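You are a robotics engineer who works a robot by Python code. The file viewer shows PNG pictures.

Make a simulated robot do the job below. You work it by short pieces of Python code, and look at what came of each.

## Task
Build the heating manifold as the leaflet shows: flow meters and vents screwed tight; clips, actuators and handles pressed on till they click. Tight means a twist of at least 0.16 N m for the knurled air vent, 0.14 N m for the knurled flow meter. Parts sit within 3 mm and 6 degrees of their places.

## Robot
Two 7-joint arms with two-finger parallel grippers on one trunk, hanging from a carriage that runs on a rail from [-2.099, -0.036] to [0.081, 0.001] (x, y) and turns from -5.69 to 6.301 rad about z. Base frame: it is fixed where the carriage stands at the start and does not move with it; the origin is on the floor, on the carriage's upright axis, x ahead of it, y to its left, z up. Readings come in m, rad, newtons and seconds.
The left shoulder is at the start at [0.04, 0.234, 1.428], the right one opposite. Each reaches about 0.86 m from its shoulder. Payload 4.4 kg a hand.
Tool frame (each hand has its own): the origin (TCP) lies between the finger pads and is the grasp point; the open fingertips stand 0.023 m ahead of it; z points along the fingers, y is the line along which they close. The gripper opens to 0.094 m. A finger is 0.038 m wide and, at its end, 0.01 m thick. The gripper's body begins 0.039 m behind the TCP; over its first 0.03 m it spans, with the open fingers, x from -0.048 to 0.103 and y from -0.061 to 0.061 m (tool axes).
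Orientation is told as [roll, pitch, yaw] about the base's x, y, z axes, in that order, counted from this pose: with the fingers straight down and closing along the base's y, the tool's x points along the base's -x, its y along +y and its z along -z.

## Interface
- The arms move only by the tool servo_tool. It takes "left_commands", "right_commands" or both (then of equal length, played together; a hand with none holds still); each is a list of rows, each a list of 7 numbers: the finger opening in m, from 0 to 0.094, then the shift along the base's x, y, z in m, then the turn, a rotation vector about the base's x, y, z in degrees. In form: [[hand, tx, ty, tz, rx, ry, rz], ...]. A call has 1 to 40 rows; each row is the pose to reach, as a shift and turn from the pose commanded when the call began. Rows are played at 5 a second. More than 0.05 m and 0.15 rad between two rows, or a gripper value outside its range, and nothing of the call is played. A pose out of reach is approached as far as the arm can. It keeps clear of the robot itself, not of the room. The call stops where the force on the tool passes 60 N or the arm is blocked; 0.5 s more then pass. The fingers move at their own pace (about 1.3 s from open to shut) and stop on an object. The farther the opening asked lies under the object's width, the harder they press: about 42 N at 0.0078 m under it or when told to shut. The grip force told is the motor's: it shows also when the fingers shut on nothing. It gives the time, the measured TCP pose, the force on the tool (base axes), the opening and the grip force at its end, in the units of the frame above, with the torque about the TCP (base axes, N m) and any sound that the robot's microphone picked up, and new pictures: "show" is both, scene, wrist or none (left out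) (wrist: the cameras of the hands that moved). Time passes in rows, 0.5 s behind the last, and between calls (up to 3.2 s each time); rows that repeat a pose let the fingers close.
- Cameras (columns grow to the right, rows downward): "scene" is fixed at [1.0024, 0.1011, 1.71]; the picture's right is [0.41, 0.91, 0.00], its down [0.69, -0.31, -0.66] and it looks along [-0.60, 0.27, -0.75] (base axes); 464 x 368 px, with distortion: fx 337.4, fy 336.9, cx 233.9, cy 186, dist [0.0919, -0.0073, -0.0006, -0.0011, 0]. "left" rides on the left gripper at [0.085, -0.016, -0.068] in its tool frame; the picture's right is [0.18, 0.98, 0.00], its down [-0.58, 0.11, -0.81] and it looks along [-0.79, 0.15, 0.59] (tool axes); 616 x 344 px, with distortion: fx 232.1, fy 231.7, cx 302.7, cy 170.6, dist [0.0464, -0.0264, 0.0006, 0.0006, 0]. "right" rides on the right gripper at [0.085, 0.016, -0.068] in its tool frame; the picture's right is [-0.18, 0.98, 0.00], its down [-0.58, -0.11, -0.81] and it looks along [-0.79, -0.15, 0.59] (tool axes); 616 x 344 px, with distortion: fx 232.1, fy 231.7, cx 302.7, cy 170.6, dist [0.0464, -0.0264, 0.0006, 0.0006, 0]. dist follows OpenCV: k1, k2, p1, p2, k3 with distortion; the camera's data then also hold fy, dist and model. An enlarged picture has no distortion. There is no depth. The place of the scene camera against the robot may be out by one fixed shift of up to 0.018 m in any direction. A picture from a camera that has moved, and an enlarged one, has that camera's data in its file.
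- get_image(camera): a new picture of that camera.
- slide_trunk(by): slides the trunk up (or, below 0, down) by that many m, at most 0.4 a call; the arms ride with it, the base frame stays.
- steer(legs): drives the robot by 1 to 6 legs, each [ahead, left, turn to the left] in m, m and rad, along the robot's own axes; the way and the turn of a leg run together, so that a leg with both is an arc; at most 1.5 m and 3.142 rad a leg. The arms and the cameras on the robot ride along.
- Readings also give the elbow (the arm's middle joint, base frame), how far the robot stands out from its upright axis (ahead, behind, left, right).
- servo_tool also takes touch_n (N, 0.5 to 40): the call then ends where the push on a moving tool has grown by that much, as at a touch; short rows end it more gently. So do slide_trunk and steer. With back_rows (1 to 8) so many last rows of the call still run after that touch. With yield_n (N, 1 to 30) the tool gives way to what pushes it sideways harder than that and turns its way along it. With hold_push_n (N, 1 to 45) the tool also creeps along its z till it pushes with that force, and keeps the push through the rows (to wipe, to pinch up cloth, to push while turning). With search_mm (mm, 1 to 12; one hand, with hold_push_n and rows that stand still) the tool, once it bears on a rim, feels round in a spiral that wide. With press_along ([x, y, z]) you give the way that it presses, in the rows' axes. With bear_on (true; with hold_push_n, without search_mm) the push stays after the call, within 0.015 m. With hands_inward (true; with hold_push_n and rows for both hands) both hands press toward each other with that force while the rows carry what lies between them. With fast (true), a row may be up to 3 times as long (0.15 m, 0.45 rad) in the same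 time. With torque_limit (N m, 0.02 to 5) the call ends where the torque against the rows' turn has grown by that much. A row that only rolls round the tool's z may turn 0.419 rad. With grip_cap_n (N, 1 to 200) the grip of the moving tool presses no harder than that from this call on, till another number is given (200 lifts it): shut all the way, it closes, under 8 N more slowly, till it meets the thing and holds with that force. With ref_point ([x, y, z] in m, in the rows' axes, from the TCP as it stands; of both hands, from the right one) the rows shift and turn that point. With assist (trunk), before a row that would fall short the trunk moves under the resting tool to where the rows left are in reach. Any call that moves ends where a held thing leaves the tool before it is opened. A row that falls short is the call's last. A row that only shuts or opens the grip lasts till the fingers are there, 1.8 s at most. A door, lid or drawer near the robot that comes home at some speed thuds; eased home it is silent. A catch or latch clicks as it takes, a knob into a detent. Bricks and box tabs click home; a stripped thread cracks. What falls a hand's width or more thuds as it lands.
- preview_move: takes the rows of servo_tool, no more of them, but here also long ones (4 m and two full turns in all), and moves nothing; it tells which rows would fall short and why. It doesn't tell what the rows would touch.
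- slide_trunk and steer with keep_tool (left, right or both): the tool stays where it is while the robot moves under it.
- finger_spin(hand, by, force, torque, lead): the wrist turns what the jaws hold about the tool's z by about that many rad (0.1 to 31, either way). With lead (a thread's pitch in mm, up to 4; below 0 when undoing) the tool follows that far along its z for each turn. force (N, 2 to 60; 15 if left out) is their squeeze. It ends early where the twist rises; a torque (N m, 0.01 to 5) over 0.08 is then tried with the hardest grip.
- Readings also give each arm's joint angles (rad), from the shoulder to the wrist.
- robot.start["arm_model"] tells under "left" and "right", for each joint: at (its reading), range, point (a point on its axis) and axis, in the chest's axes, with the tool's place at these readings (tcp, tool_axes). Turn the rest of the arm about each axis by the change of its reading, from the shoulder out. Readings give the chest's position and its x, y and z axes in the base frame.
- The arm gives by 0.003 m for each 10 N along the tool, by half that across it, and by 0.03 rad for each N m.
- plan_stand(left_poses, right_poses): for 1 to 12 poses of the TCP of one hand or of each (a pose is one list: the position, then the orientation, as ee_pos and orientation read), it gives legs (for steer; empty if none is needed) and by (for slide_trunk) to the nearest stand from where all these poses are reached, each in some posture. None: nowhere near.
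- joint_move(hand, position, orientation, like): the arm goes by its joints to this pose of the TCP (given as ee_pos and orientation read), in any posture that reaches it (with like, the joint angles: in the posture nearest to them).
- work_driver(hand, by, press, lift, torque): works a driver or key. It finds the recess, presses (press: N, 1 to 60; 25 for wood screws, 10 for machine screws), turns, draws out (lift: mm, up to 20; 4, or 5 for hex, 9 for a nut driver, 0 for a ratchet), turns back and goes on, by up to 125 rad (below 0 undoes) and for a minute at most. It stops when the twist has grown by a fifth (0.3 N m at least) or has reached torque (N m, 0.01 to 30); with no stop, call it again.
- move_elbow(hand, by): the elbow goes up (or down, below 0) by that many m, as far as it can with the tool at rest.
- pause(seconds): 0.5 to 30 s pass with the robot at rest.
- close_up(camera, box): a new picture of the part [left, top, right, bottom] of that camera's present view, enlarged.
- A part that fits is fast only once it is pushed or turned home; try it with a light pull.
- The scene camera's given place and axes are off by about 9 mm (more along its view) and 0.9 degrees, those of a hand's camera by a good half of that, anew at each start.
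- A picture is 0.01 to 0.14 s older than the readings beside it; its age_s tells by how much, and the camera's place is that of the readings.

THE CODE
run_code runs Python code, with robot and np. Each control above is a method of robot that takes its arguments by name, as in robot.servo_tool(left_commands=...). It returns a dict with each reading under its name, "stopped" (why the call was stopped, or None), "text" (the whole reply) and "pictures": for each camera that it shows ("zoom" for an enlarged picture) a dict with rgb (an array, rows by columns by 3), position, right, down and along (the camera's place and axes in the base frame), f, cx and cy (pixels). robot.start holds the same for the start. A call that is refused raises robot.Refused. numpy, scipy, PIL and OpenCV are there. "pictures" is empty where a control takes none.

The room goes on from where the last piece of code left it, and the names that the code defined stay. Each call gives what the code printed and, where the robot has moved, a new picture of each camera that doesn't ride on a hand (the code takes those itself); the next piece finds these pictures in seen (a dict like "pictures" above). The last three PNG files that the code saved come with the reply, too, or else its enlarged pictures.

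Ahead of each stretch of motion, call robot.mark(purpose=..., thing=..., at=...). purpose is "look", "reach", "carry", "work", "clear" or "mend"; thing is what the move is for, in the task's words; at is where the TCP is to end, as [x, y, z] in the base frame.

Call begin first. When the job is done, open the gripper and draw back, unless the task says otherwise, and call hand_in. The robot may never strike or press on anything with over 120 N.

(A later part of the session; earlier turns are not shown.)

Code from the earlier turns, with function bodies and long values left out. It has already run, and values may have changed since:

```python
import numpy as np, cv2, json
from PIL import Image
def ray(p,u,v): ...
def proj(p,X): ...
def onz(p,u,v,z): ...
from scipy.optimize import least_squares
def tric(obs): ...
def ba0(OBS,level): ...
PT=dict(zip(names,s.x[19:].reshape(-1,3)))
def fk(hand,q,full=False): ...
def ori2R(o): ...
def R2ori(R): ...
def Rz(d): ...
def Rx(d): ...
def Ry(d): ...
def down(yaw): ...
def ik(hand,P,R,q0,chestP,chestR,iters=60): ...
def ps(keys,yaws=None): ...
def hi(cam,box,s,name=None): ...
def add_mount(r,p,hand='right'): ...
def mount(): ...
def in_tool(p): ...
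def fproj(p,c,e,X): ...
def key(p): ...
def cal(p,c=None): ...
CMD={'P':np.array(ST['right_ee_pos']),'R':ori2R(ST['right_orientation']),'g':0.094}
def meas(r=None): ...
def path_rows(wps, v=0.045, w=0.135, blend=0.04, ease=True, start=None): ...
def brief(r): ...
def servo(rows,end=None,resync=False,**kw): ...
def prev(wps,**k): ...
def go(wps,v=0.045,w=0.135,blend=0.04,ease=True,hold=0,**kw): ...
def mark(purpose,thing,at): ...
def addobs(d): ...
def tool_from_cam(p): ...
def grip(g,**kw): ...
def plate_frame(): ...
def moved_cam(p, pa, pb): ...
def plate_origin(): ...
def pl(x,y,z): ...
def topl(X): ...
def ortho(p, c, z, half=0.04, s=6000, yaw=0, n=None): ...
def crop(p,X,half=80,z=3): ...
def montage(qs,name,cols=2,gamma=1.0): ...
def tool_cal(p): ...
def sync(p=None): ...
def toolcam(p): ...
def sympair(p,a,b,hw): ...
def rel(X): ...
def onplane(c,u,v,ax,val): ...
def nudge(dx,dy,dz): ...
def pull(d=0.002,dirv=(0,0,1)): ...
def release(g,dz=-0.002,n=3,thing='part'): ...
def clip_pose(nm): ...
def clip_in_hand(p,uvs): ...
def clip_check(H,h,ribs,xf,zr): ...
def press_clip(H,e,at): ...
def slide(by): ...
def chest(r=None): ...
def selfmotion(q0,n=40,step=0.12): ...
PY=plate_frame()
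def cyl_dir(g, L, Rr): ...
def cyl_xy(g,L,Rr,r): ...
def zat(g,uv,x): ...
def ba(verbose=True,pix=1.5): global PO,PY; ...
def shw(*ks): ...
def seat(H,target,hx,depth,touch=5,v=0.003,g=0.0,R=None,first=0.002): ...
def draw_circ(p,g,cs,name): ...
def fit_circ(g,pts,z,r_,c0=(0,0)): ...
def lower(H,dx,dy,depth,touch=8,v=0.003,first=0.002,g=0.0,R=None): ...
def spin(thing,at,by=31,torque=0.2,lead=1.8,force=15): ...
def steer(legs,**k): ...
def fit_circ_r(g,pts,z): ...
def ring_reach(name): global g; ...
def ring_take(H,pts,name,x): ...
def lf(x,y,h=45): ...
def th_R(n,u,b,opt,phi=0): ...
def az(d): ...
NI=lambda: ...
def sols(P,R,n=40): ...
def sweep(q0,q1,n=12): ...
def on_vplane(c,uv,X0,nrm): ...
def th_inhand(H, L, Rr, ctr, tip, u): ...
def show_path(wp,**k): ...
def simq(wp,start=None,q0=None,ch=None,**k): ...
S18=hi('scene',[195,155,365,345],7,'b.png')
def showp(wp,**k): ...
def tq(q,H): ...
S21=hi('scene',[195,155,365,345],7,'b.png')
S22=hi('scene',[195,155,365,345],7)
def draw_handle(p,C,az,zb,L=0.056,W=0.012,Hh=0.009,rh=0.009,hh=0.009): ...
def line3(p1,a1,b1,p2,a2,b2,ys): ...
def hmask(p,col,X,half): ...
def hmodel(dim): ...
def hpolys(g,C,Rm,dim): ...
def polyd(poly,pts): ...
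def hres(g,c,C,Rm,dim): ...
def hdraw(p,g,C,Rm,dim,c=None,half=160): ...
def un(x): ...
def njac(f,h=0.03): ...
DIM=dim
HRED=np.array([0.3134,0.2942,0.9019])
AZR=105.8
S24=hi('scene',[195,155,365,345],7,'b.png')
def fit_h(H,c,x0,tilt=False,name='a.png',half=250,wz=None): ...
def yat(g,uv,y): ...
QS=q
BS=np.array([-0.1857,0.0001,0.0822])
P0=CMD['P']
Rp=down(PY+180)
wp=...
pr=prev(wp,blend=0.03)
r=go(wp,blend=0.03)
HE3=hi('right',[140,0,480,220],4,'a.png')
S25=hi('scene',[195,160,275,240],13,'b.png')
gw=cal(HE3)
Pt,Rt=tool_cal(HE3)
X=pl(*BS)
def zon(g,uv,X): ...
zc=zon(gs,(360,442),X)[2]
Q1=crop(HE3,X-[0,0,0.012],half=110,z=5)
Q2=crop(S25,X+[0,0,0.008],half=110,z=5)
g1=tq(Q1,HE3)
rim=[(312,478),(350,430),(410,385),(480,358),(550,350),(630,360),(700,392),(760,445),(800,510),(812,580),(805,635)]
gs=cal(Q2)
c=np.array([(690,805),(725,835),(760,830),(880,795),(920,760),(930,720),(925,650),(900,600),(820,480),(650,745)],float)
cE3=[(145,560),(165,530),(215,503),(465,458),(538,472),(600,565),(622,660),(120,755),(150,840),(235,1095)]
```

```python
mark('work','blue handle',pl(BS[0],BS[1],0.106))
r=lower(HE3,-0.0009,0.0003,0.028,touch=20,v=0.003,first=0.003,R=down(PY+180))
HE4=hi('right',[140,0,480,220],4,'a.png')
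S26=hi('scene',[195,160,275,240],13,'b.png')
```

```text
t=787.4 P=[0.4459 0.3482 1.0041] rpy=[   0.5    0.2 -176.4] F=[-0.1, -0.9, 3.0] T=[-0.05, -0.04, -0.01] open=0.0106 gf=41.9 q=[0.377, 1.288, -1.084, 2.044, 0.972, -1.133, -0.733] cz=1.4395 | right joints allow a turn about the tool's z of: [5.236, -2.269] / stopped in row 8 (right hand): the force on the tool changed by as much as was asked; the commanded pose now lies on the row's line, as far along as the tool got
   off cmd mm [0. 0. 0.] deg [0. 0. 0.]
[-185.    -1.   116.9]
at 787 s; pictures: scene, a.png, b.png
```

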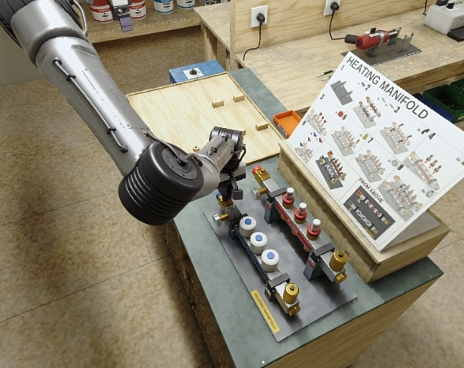

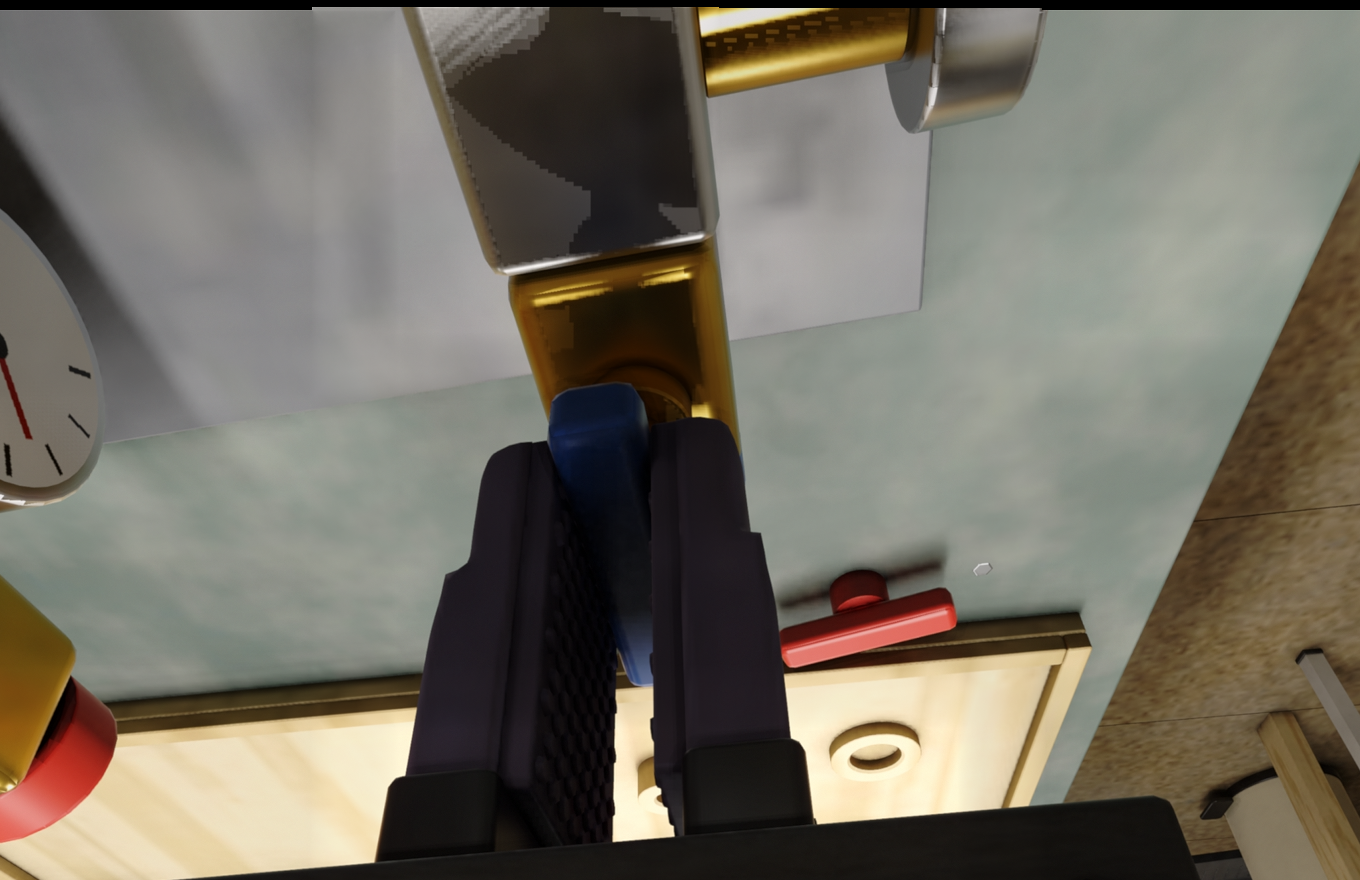

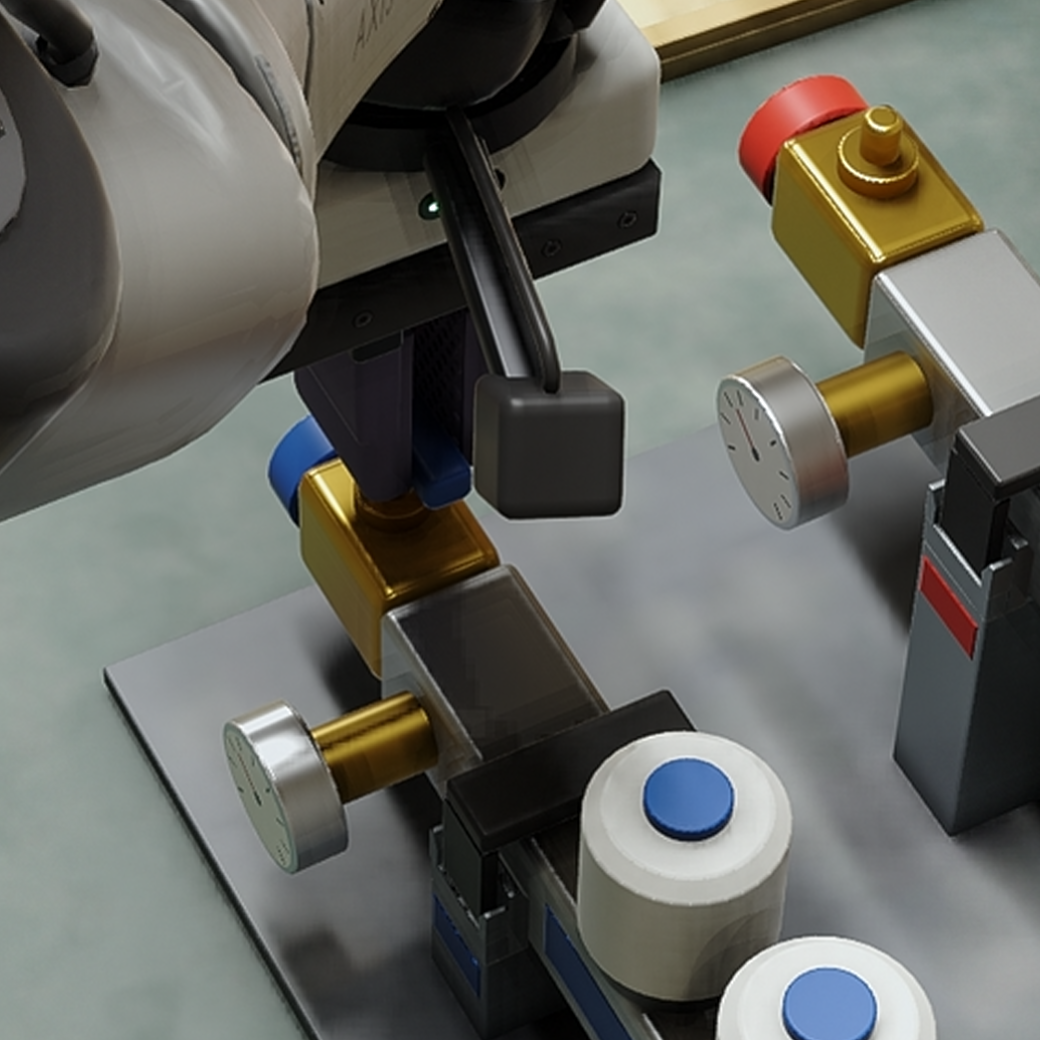

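```python
add_mount(r,HE4)
addobs({'P1':[(HE4,921,309)],'bolt2':[(HE4,982,569)]})
ba(); Pt,Rt=tool_cal(HE4); print((topl(Pt)*1000).round(1),np.degrees(R2ori(Rt)))
X=pl(*BS)
Q3=crop(HE4,X-[0,0,0.012],half=110,z=5); Image.fromarray(np.clip(Q3['rgb'].astype(float)*2.5,0,255).astype(np.uint8)).save('a.png')
g3=tq(Q3,HE4); g1=tq(Q1,HE3)
for H_,g_,pts,z in ((HE3,toolcam(HE3),[(503,247),(708,207)],0.0605),(HE4,toolcam(HE4),[(501,275),(714,233)],0.0531)):
    print([(onz(g_,*uv,z)*1000).round(2) for uv in pts])
```

```text
right [  1.   -1.1 -10.2] [-0.1   0.55  0.03] cost 149.8 rms 0.85 PY 3.43 PO [0.6305 0.3602 0.8872]
  big standc right 1405 447 [-0.7  6. ]
[-184.8    0.9  117.9] [ 5.11257046e-01  2.96220187e-02 -1.76357880e+02]
[array([ 25.47, -15.03,  60.5 ]), array([25.87, 15.77, 60.5 ])]
[array([ 25.29, -14.71,  53.1 ]), array([25.9, 16.3, 53.1])]
at 787 s; pictures: a.png
```

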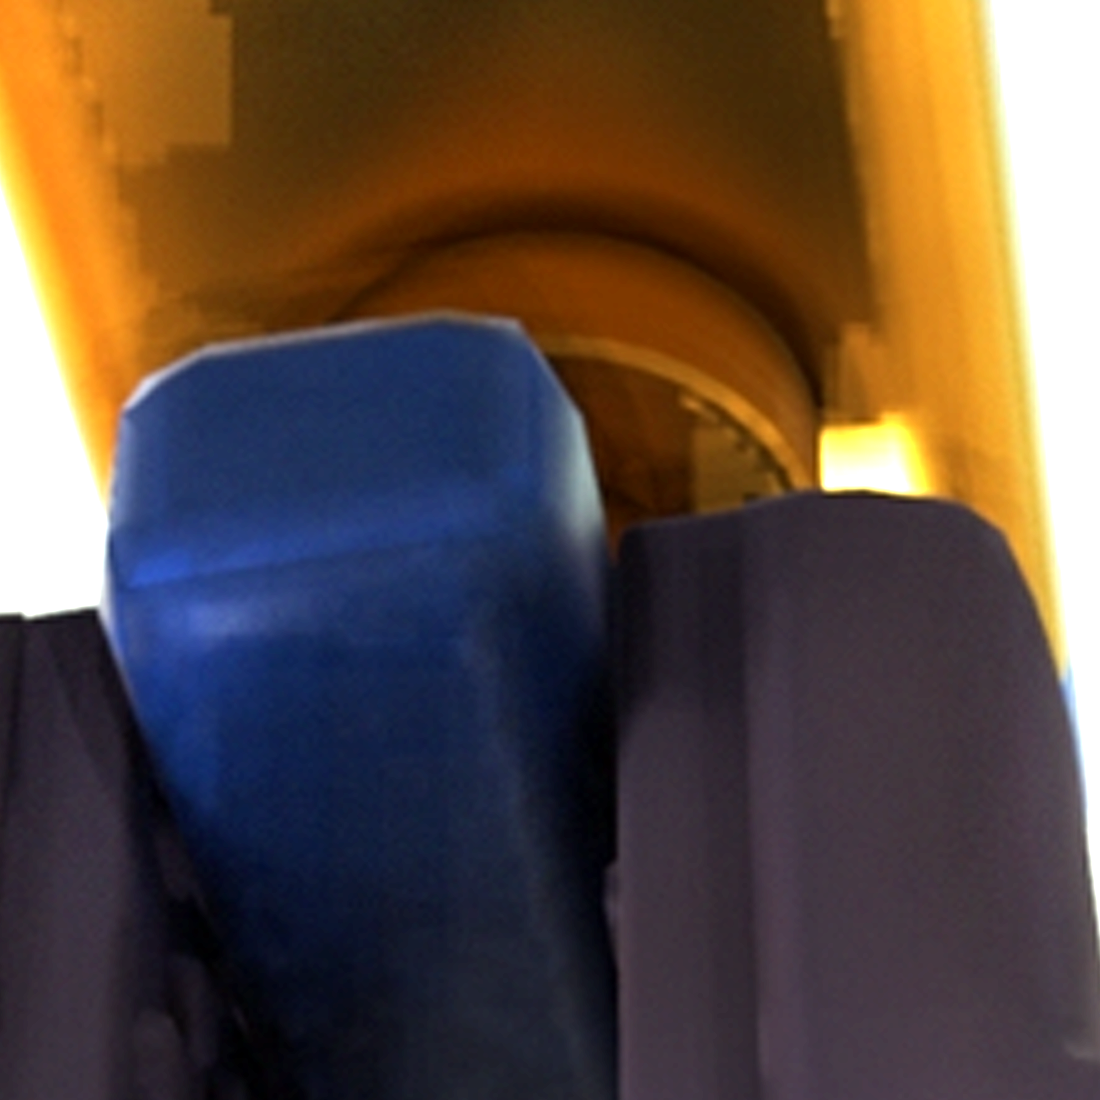

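```python
b3=[(350,305),(420,258),(480,238),(550,230),(640,245),(720,285),(780,345),(815,410)]
b1=[(300,420),(340,335),(400,285),(470,255),(560,245),(650,262),(720,295),(780,355)]
print(fit_circ(g1,b1,0.0595,0.009),fit_circ(g3,b3,0.052,0.009))
mark('work','blue handle',pl(BS[0],BS[1],0.106))
sync()
e=Rz(PY)@[-0.0018,0.0,0]
r=servo([[0,*(e*0.6+[0,0,0.001]),0,0,0],[0,*(e+[0,0,0.0006]),0,0,0]])
HE5=hi('right',[140,0,480,220],4,'b.png'); add_mount(r,HE5)
print((topl(meas()[0])*1000).round(1))
Q5=crop(HE5,X-[0,0,0.012],half=110,z=5); Image.fromarray(np.clip(Q5['rgb'].astype(float)*2.5,0,255).astype(np.uint8)).save('a.png')
```

```text
(array([-1.21, -0.32]), array([-0.15,  0.03,  0.04,  0.05,  0.01, -0.04, -0.  , -0.07])) (array([-1.15,  0.12]), array([-0.12, -0.01,  0.04,  0.09,  0.05, -0.03, -0.1 , -0.  ]))
t=787.9 P=[0.4441 0.3489 1.0058] rpy=[-1.00e-01  0.00e+00 -1.77e+02] F=[2.2, -0.3, 0.4] T=[-0.04, -0.06, 0.04] open=0.0106 gf=42.1 q=[0.372, 1.29, -1.084, 2.053, 0.958, -1.126, -0.712] cz=1.4396 | right joints allow a turn about the tool's z of: [5.236, -2.269]
   off cmd mm [-0.   0.8  1.1] deg [ 0.62  0.27 -0.63]
[-186.8   -0.2  118.6]
at 788 s; pictures: scene, b.png, a.png
```

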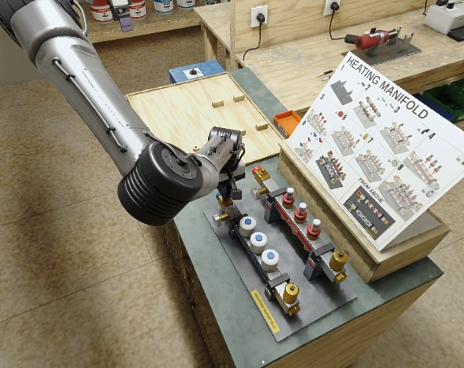

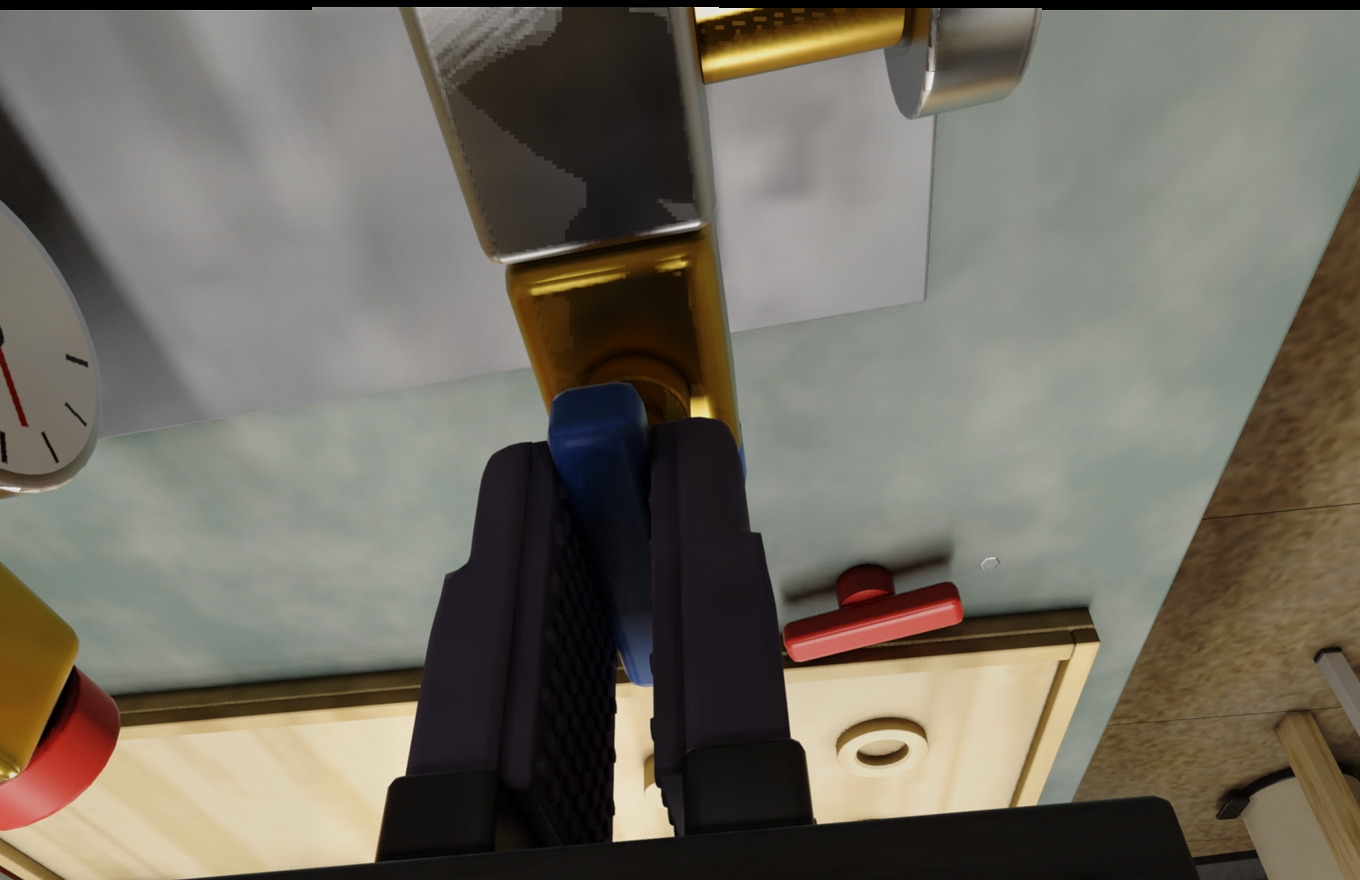

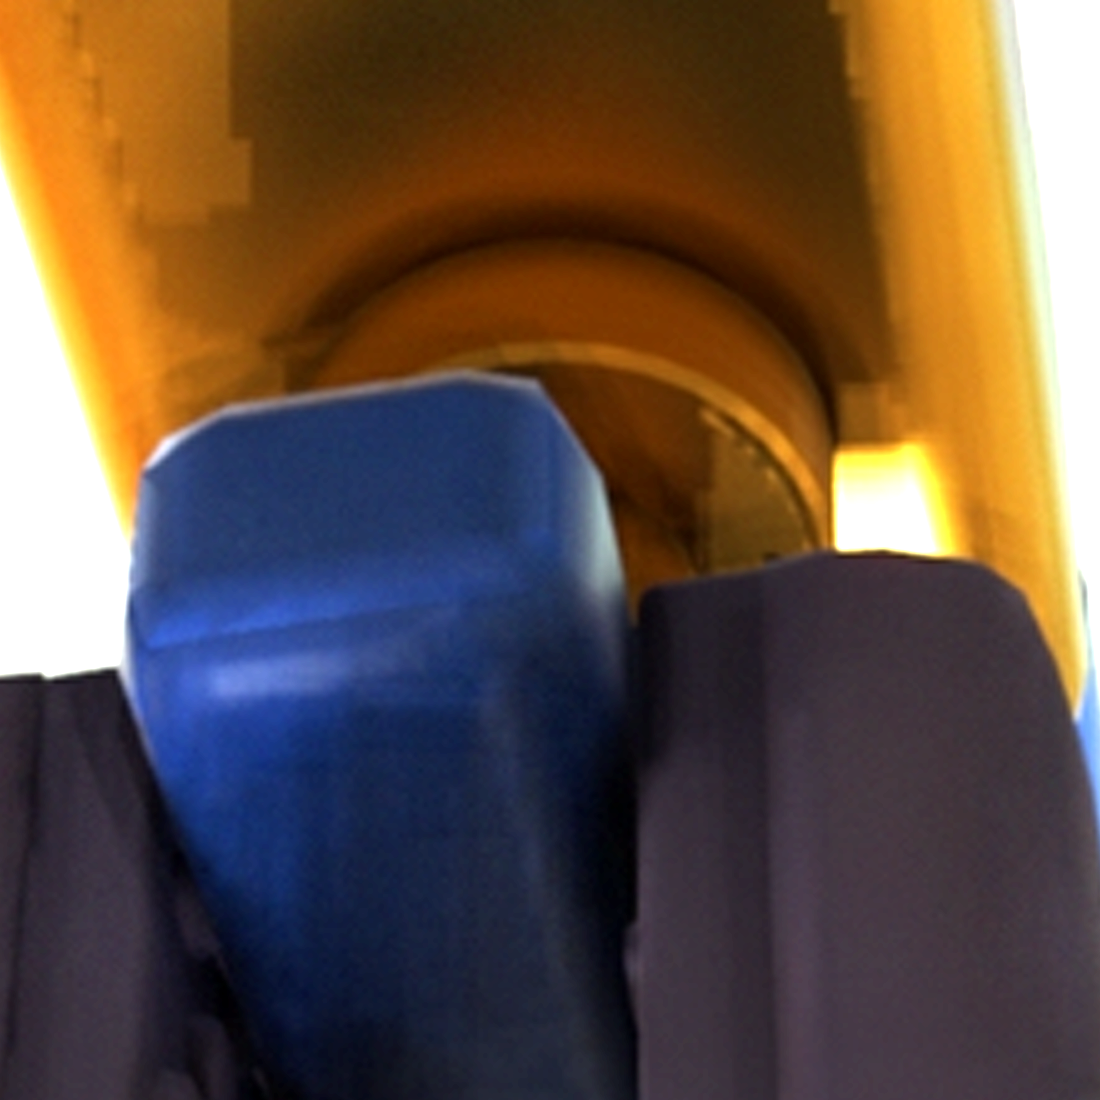

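```python
g5=tq(Q5,HE5)
b5=[(320,380),(360,315),(420,268),(490,243),(560,238),(650,255),(730,295),(790,355),(830,430)]
for z in (0.053,0.0537,0.0545): print(fit_circ(g5,b5,z,0.009))
addobs({'P1':[(HE5,926,300)],'bolt2':[(HE5,990,563)]})
ba(); Pt,Rt=tool_cal(HE5); print((topl(Pt)*1000).round(1),np.degrees(R2ori(Rt)))
```

```text
(array([0.01, 0.12]), array([-0.37, -0.07,  0.14,  0.19,  0.12, -0.02, -0.11, -0.19, -0.04]))
(array([-0.45,  0.03]), array([-0.35, -0.06,  0.14,  0.18,  0.11, -0.03, -0.11, -0.18, -0.01]))
(array([-0.97, -0.07]), array([-0.32, -0.04,  0.14,  0.18,  0.1 , -0.04, -0.12, -0.17,  0.03]))
right [  1.   -1.1 -10.3] [-0.1   0.55  0.03] cost 150.3 rms 0.85 PY 3.44 PO [0.6305 0.3602 0.8872]
  big standc right 1405 447 [-0.7  6. ]
[-186.7    0.4  118.2] [ 3.86096761e-03  1.23170069e-01 -1.77002185e+02]
at 788 s; pictures: none, as the robot has not moved
```

```python
r=servo([[0,0,0,0,0,0,0]]*10,hold_push_n=24,search_mm=3)
print((topl(meas()[0])*1000).round(1))
HE6=hi('right',[140,0,480,220],4,'a.png')
S27=hi('scene',[195,160,275,240],13,'b.png')
```

```text
t=793.1 P=[0.4444 0.3477 0.9955] rpy=[-2.000e-01 -1.000e-01 -1.769e+02] F=[3.7, 1.5, -0.4] T=[0.02, -0.05, -0.04] open=0.0106 gf=42.3 q=[0.358, 1.279, -1.087, 2.032, 0.946, -1.107, -0.717] cz=1.4392 | right_mean force: [2.92, -2.0, 8.14] / right joints allow a turn about the tool's z of: [5.236, -2.269] / the right tool went since the first touch: [0.0013, -0.0008, -0.0095] / heard: snap / stopped in row 10 (right hand): it sank and bears again, or is held from two sides; the commanded pose is now the measured one
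   off cmd mm [0. 0. 0.] deg [0. 0. 0.]
[-186.5   -1.3  108.3]
at 793 s; pictures: scene, a.png, b.png
```

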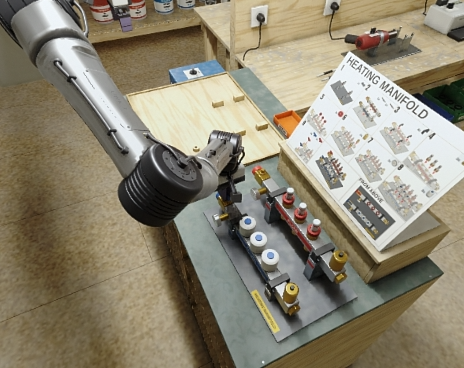

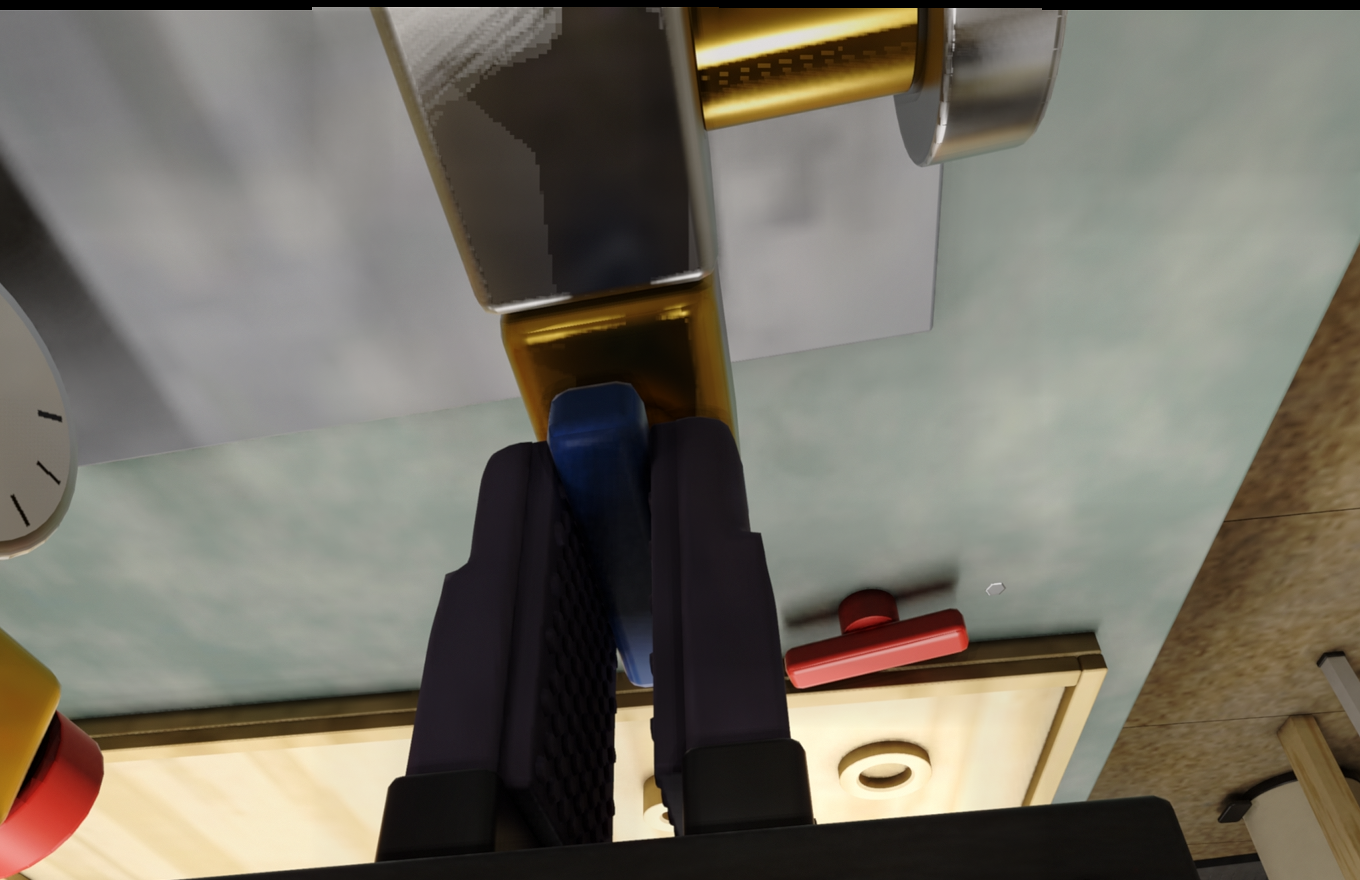

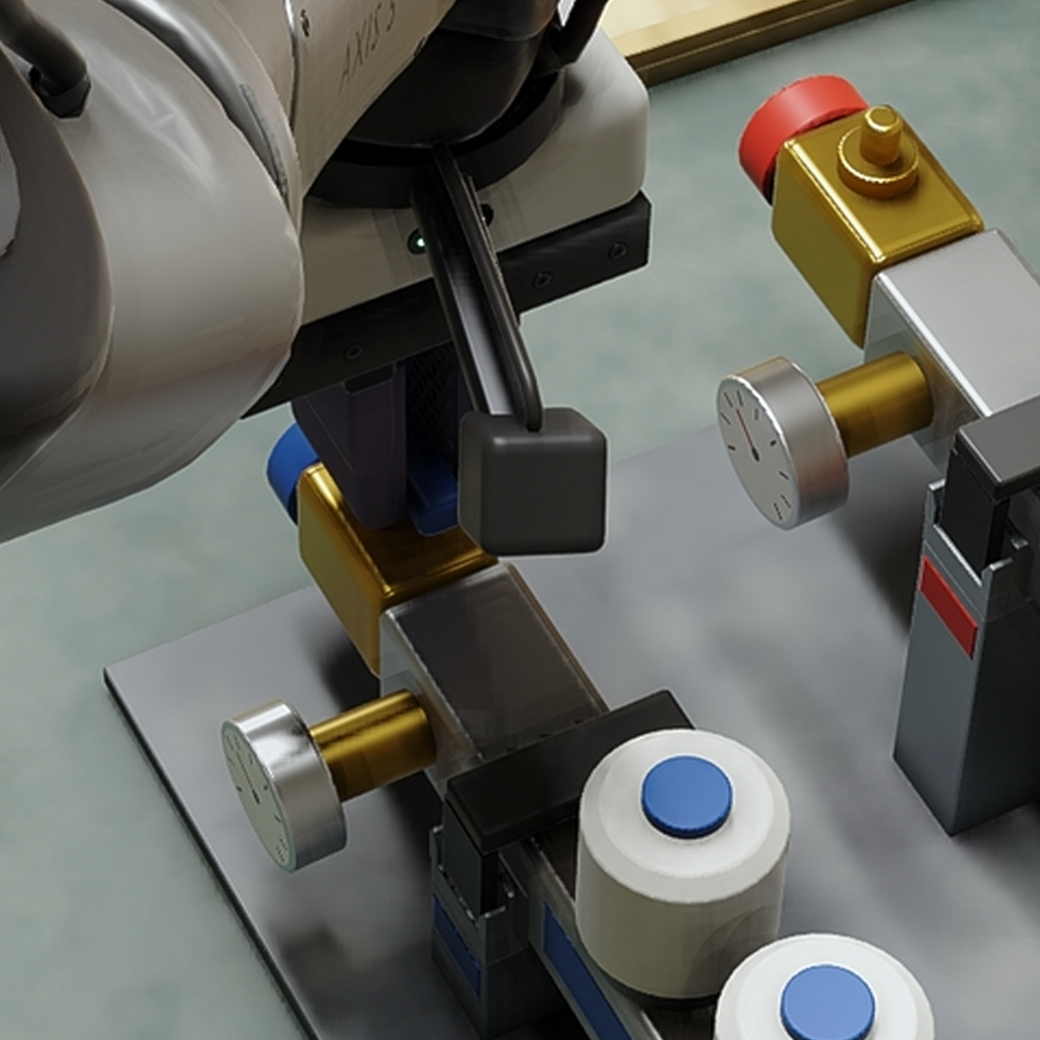

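```python
sync()
r=servo([[0,0.0006,0.0002,0.002,0,0,0]]+[[0,0.001,0.0003,0.003,0,0,0]]*3)
```

```text
t=793.9 P=[0.4479 0.3484 0.9969] rpy=[  -0.2   -0.3 -176.8] F=[2.1, 1.4, -7.9] T=[-0.02, 0.05, 0.01] open=0.0106 gf=42.0 q=[0.358, 1.283, -1.086, 2.032, 0.949, -1.103, -0.721] cz=1.4395 | right_mean force: [1.88, 2.21, -6.78] / right joints allow a turn about the tool's z of: [5.236, -2.269]
   off cmd mm [ 2.5  0.4 -1.6] deg [-0.01  0.23  0.06]
at 794 s; pictures: scene
```

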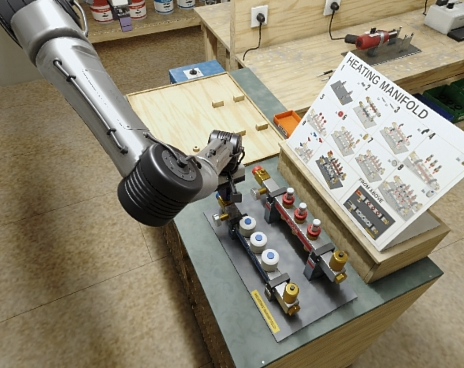

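```python
S28=hi('scene',[195,155,365,345],7,'b.png')
D3=pl(0.055,0,0.117)
ims=[crop(S,PT['V1'],half=60,z=4)['rgb'] for S in (S18,S24,S28)]+[crop(S,pl(0.1,0,0.06),half=100,z=2.4)['rgb'] for S in (S18,S24,S28)]
Image.fromarray(np.vstack([np.hstack(ims[:3]),np.hstack(ims[3:])])).save('c.png')
def shift(Sa,Sb,X,half=28):
    u,v=proj(cal(Sa),X)[0]; u,v=int(u),int(v); a=cv2.cvtColor(Sa['rgb'],cv2.COLOR_RGB2GRAY).astype(np.float32); b=cv2.cvtColor(Sb['rgb'],cv2.COLOR_RGB2GRAY).astype(np.float32)
    t=cv2.resize(a[v-half:v+half,u-half:u+half],None,fx=4,fy=4,interpolation=cv2.INTER_CUBIC); w=cv2.resize(b[v-half-15:v+half+15,u-half-15:u+half+15],None,fx=4,fy=4,interpolation=cv2.INTER_CUBIC)
    m=cv2.matchTemplate(w,t,cv2.TM_CCOEFF_NORMED); _,mx,_,loc=cv2.minMaxLoc(m); du,dv=loc[0]/4-15,loc[1]/4-15
    g=cal(Sa); d=Rz(-PY)@(onz(g,u+du,v+dv,X[2])-onz(g,u,v,X[2])); return (d[:2]*1000).round(1),round(mx,2)
print([shift(S18,S,PT['V1']) for S in (S21,S22,S24,S28)]); shw('V1')
```

```text
[(array([ 0.1, -0.9]), 0.99), (array([-1.5, -0.9]), 0.99), (array([-0.8, -0.9]), 0.99), (array([-1.2, -1. ]), 0.99)]
{'V1': [145.0, 0.9, 120.6]}
at 794 s; pictures: b.png, c.png
```

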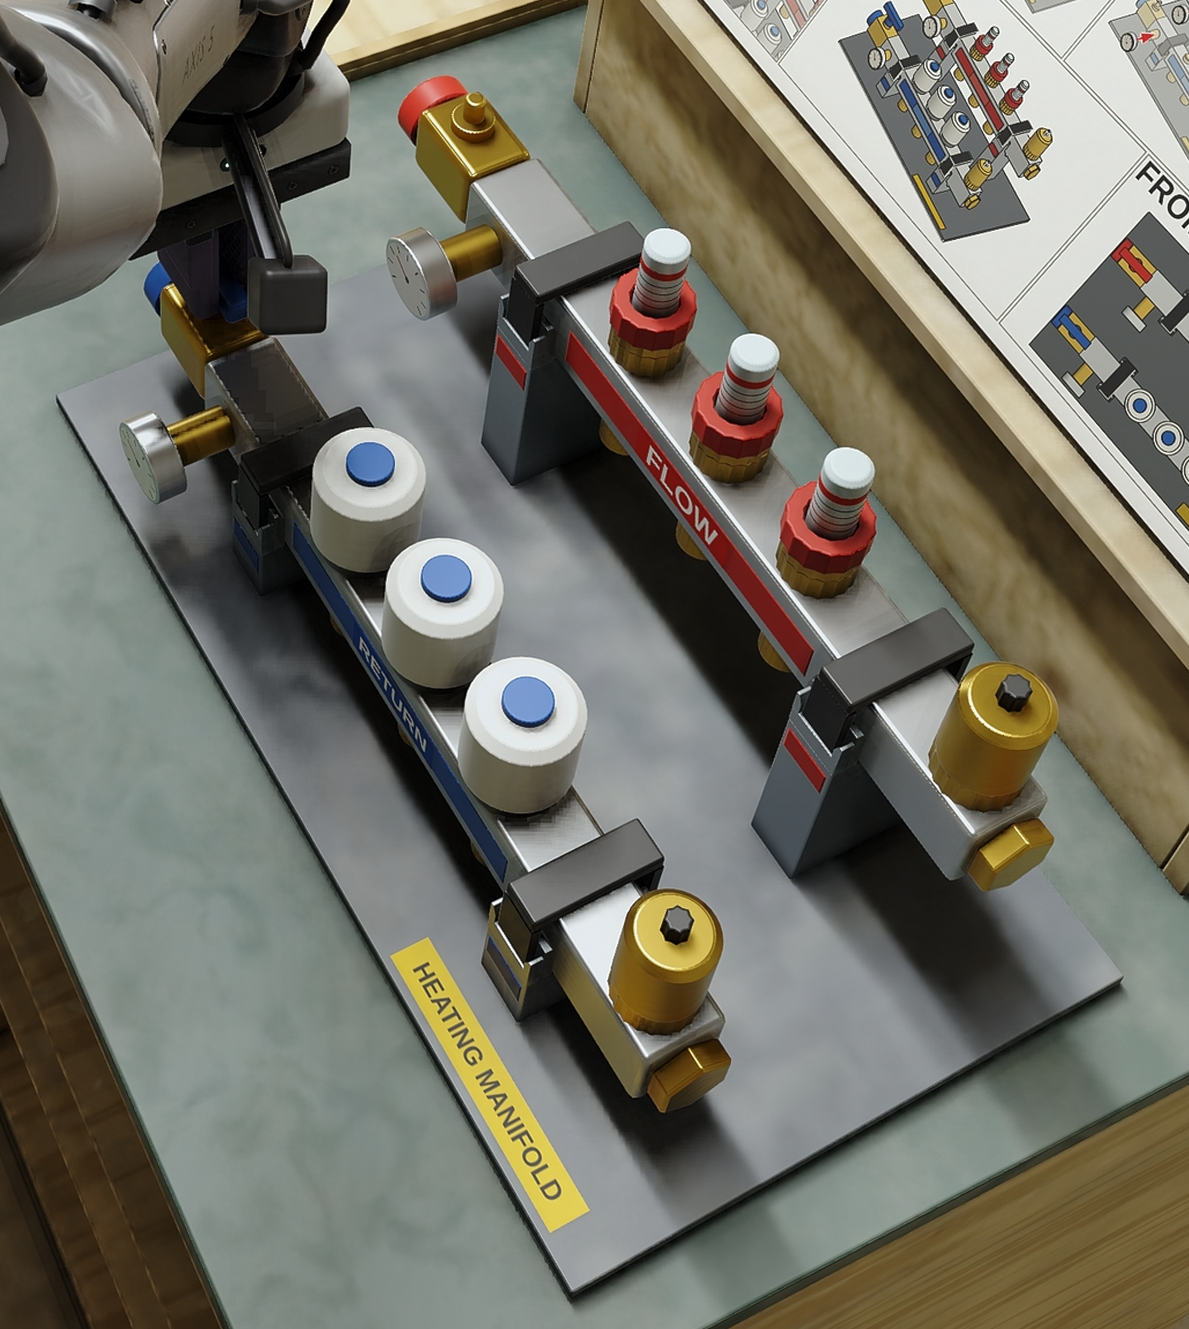

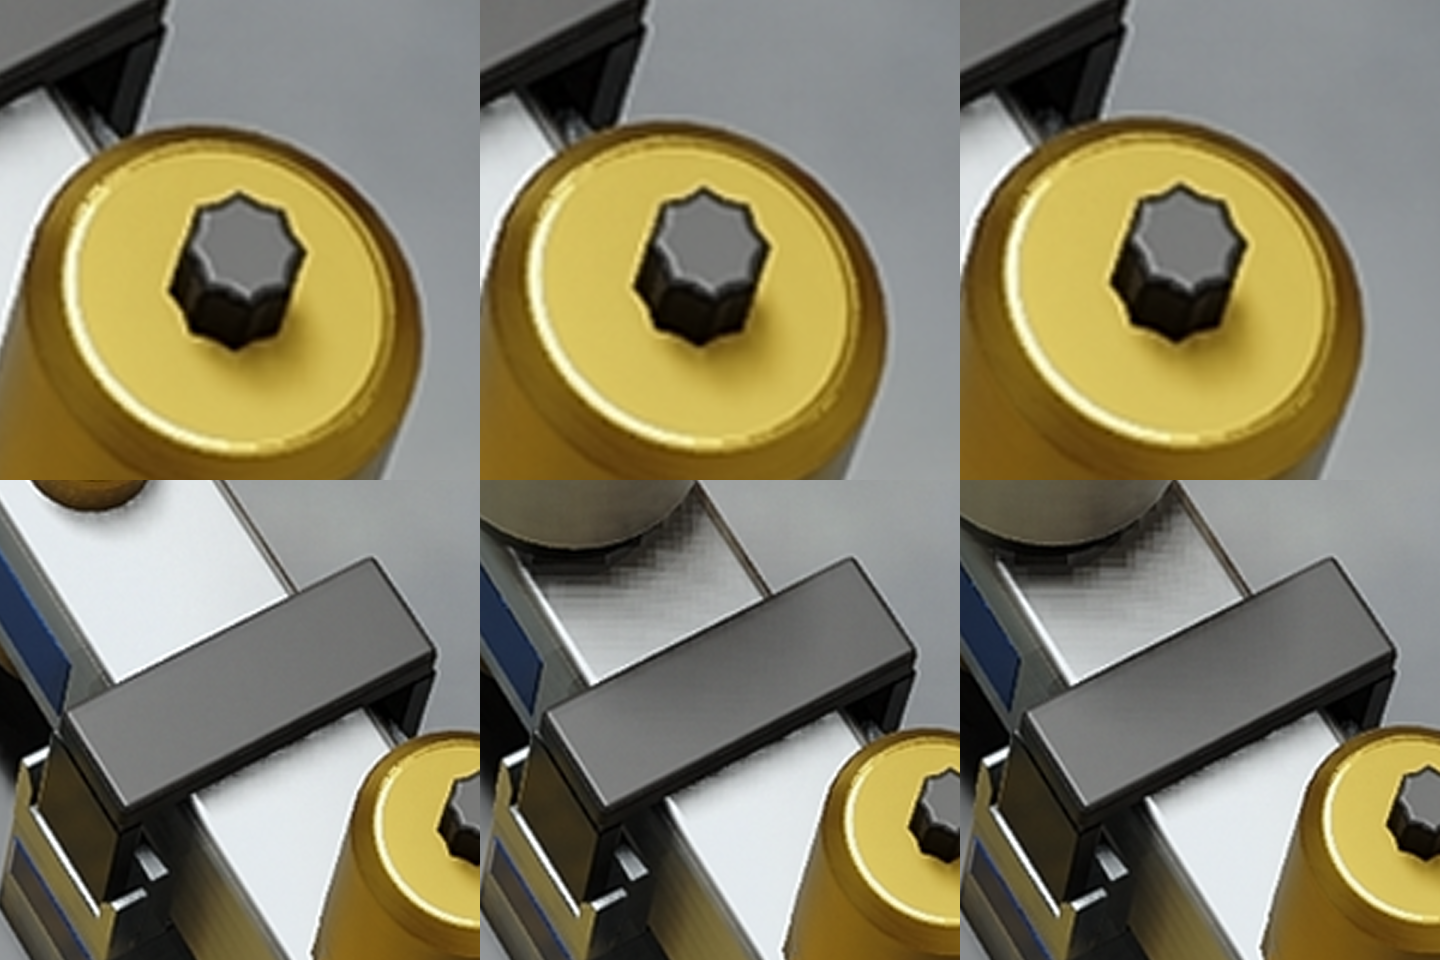

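```python
mark('clear','blue handle',CMD['P']+[0,0,0.04])
r=servo([[0.034,-0.0005,0,-0.003,0,0,0]]*3)
P0=CMD['P']; Rf=down(AZR+90); G=HRED+Rf@[0.0115,0,0]
wp=[(P0+[0,0,0.042],None,0.034),([G[0]+0.02,G[1]+0.005,1.02],Rf,0.065),([G[0],G[1],0.98],Rf,0.065),([G[0],G[1],0.923],Rf,0.065)]
pr=prev(wp,blend=0.025); showp(wp,blend=0.025); print(G)
```

```text
t=794.7 P=[0.4456 0.3484 0.9955] rpy=[  -0.2   -0.3 -176.8] F=[-0.1, 0.8, -0.6] T=[0.0, -0.01, -0.01] open=0.0335 gf=0.1 q=[0.358, 1.278, -1.086, 2.028, 0.946, -1.101, -0.721] cz=1.4397 | right_mean force: [0.46, 0.05, -0.19] / right joints allow a turn about the tool's z of: [5.236, -2.269]
   off cmd mm [0.7 0.4 0. ] deg [-0.01  0.23  0.06]
8 every row is in reach
[0.445 0.348 1.009] [-186.   -1.  122.]
[0.436 0.344 1.033] [-195.   -4.  146.]
[0.401 0.328 1.03 ] [-231.  -18.  143.]
[0.365 0.312 1.024] [-268.  -32.  136.]
[0.336 0.3   1.002] [-298.  -42.  115.]
[0.325 0.297 0.965] [-309.  -44.   77.]
[0.324 0.297 0.937] [-309.  -44.   50.]
[0.324 0.297 0.923] [-309.  -44.   36.]
[0.32446551 0.29733122 0.9019    ]
at 795 s; pictures: scene
```

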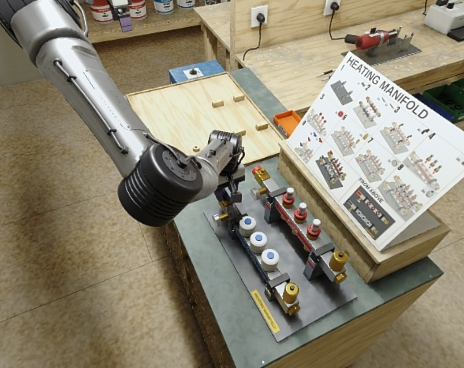

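```python
mark('reach','red handle',[G[0],G[1],0.910])
r=go(wp,blend=0.025)
HJ=hi('right',[160,20,460,240],4,'a.png'); add_mount(r,HJ)
S29=hi('scene',[180,160,275,240],11,'b.png')
print(tool_cal(HJ)[0],np.degrees(R2ori(tool_cal(HJ)[1])))
```

```text
t=796.7 P=[0.3262 0.2973 0.9239] rpy=[  -0.2   -0.2 -164.3] F=[0.2, -0.8, 0.0] T=[-0.01, -0.02, -0.02] open=0.065 gf=0.0 q=[0.295, 0.976, -1.204, 2.026, 0.63, -1.223, -0.67] cz=1.4396 | right joints allow a turn about the tool's z of: [5.061, -2.967]
   off cmd mm [ 1.7 -0.   0.9] deg [ 0.1   0.27 -0.12]
[0.3256806  0.29798328 0.92476709] [-1.11821140e-01 -2.81182362e-01 -1.64272735e+02]
at 797 s; pictures: scene, a.png, b.png
```

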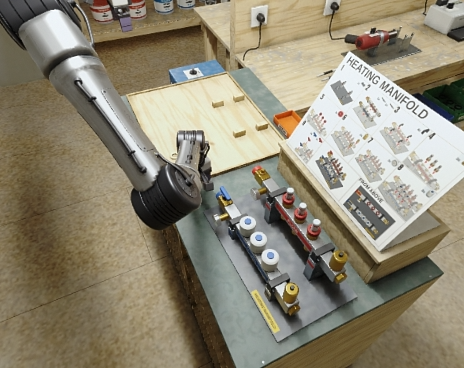

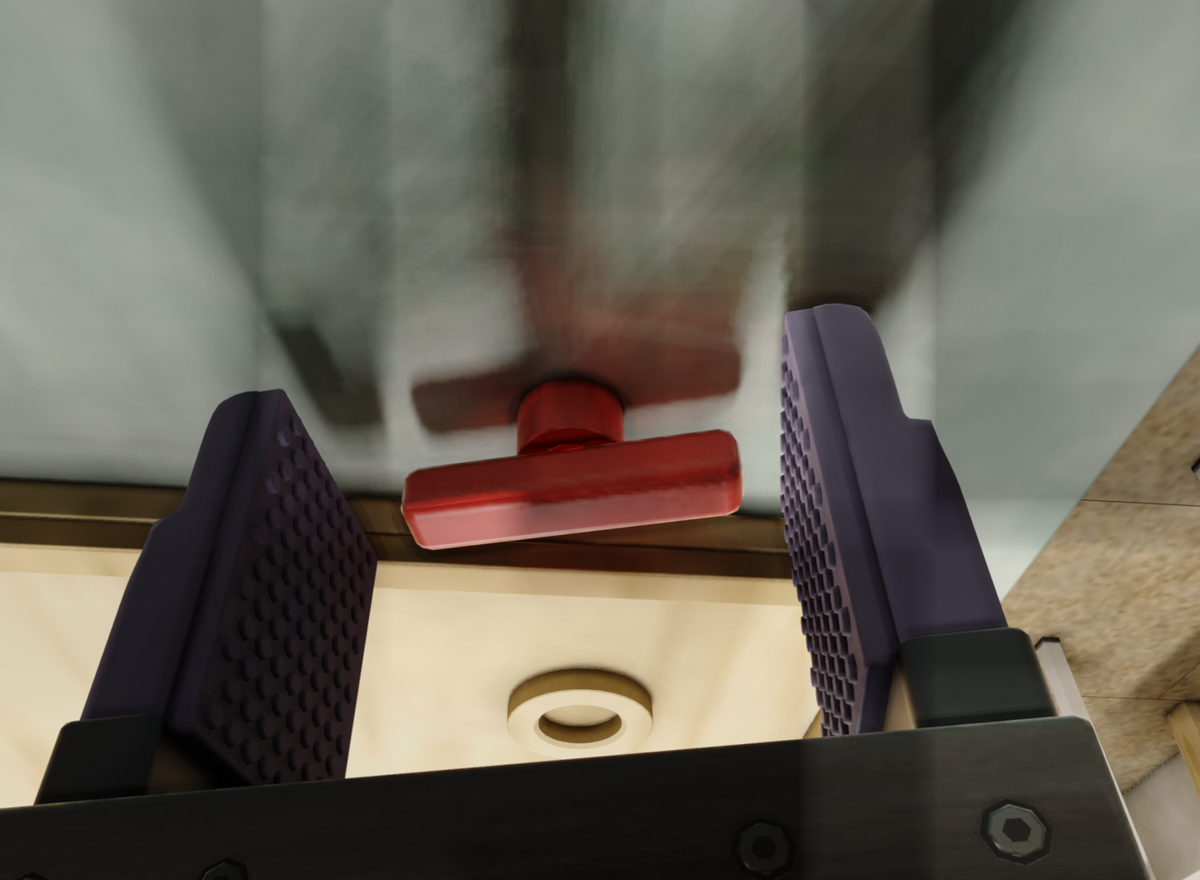

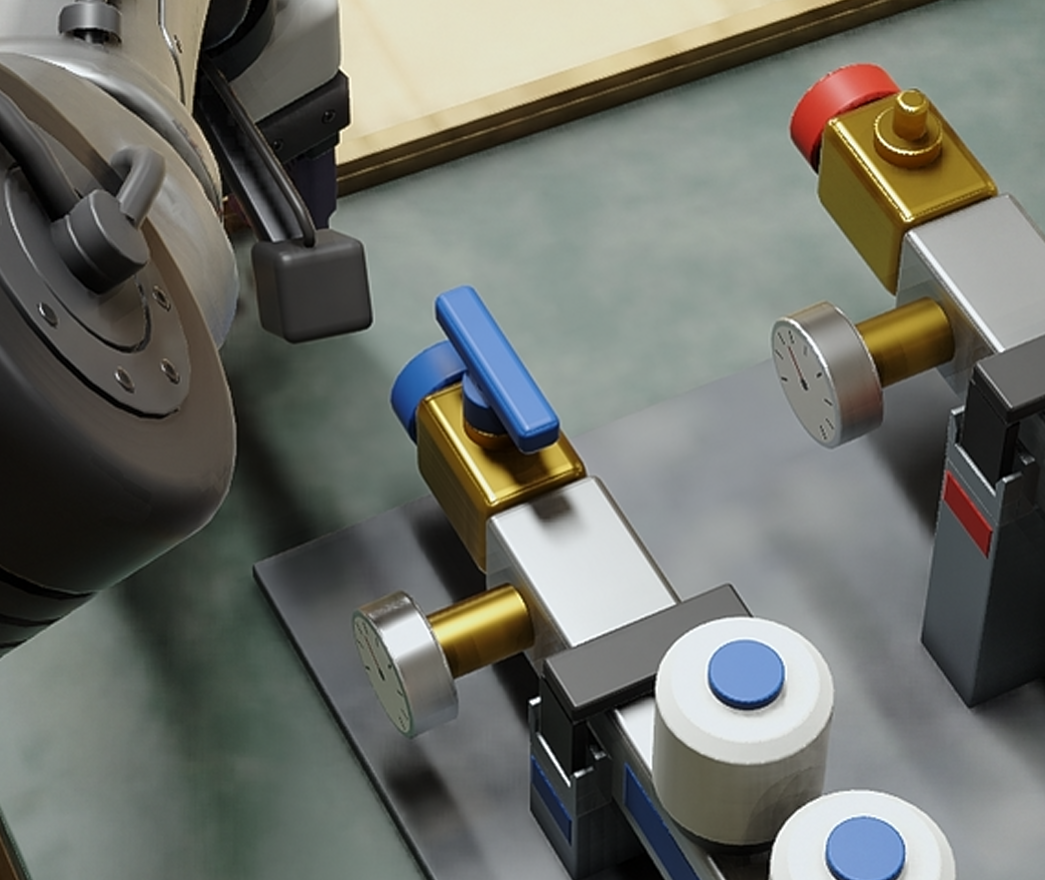

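```python
cJ=[(404,485),(409,473),(420,468),(517,456),(625,441),(718,430),(730,434),(738,445),(742,475),(742,503),(736,512),(725,515),(580,532),(432,549),(420,545),(401,510),(518,412),(524,396),(542,384),(570,380),(597,384),(616,396),(623,412),(518,440),(623,430)]
xj=fit_h(HJ,cJ,[-12,0,22,90])
g=toolcam(HJ)
zt=xj[2]/1000+0.0071
print('rim outer top edge in tool',[(onz(g,*uv,zt)*1000).round(1) for uv in [(0,543),(140,550),(380,562),(780,579)]])
```

```text
top centre, yaw, tilt [-1.300e+01  2.400e-01  2.242e+01  9.069e+01 -1.000e-02  0.000e+00] hub bottom [-12.99   0.24  44.12] res 0.68
rim outer top edge in tool [array([ -9.8, -99. ,  29.5]), array([-16. , -76.5,  29.5]), array([-26.8, -36.6,  29.5]), array([-45. ,  33.2,  29.5])]
at 797 s; pictures: a.png
```

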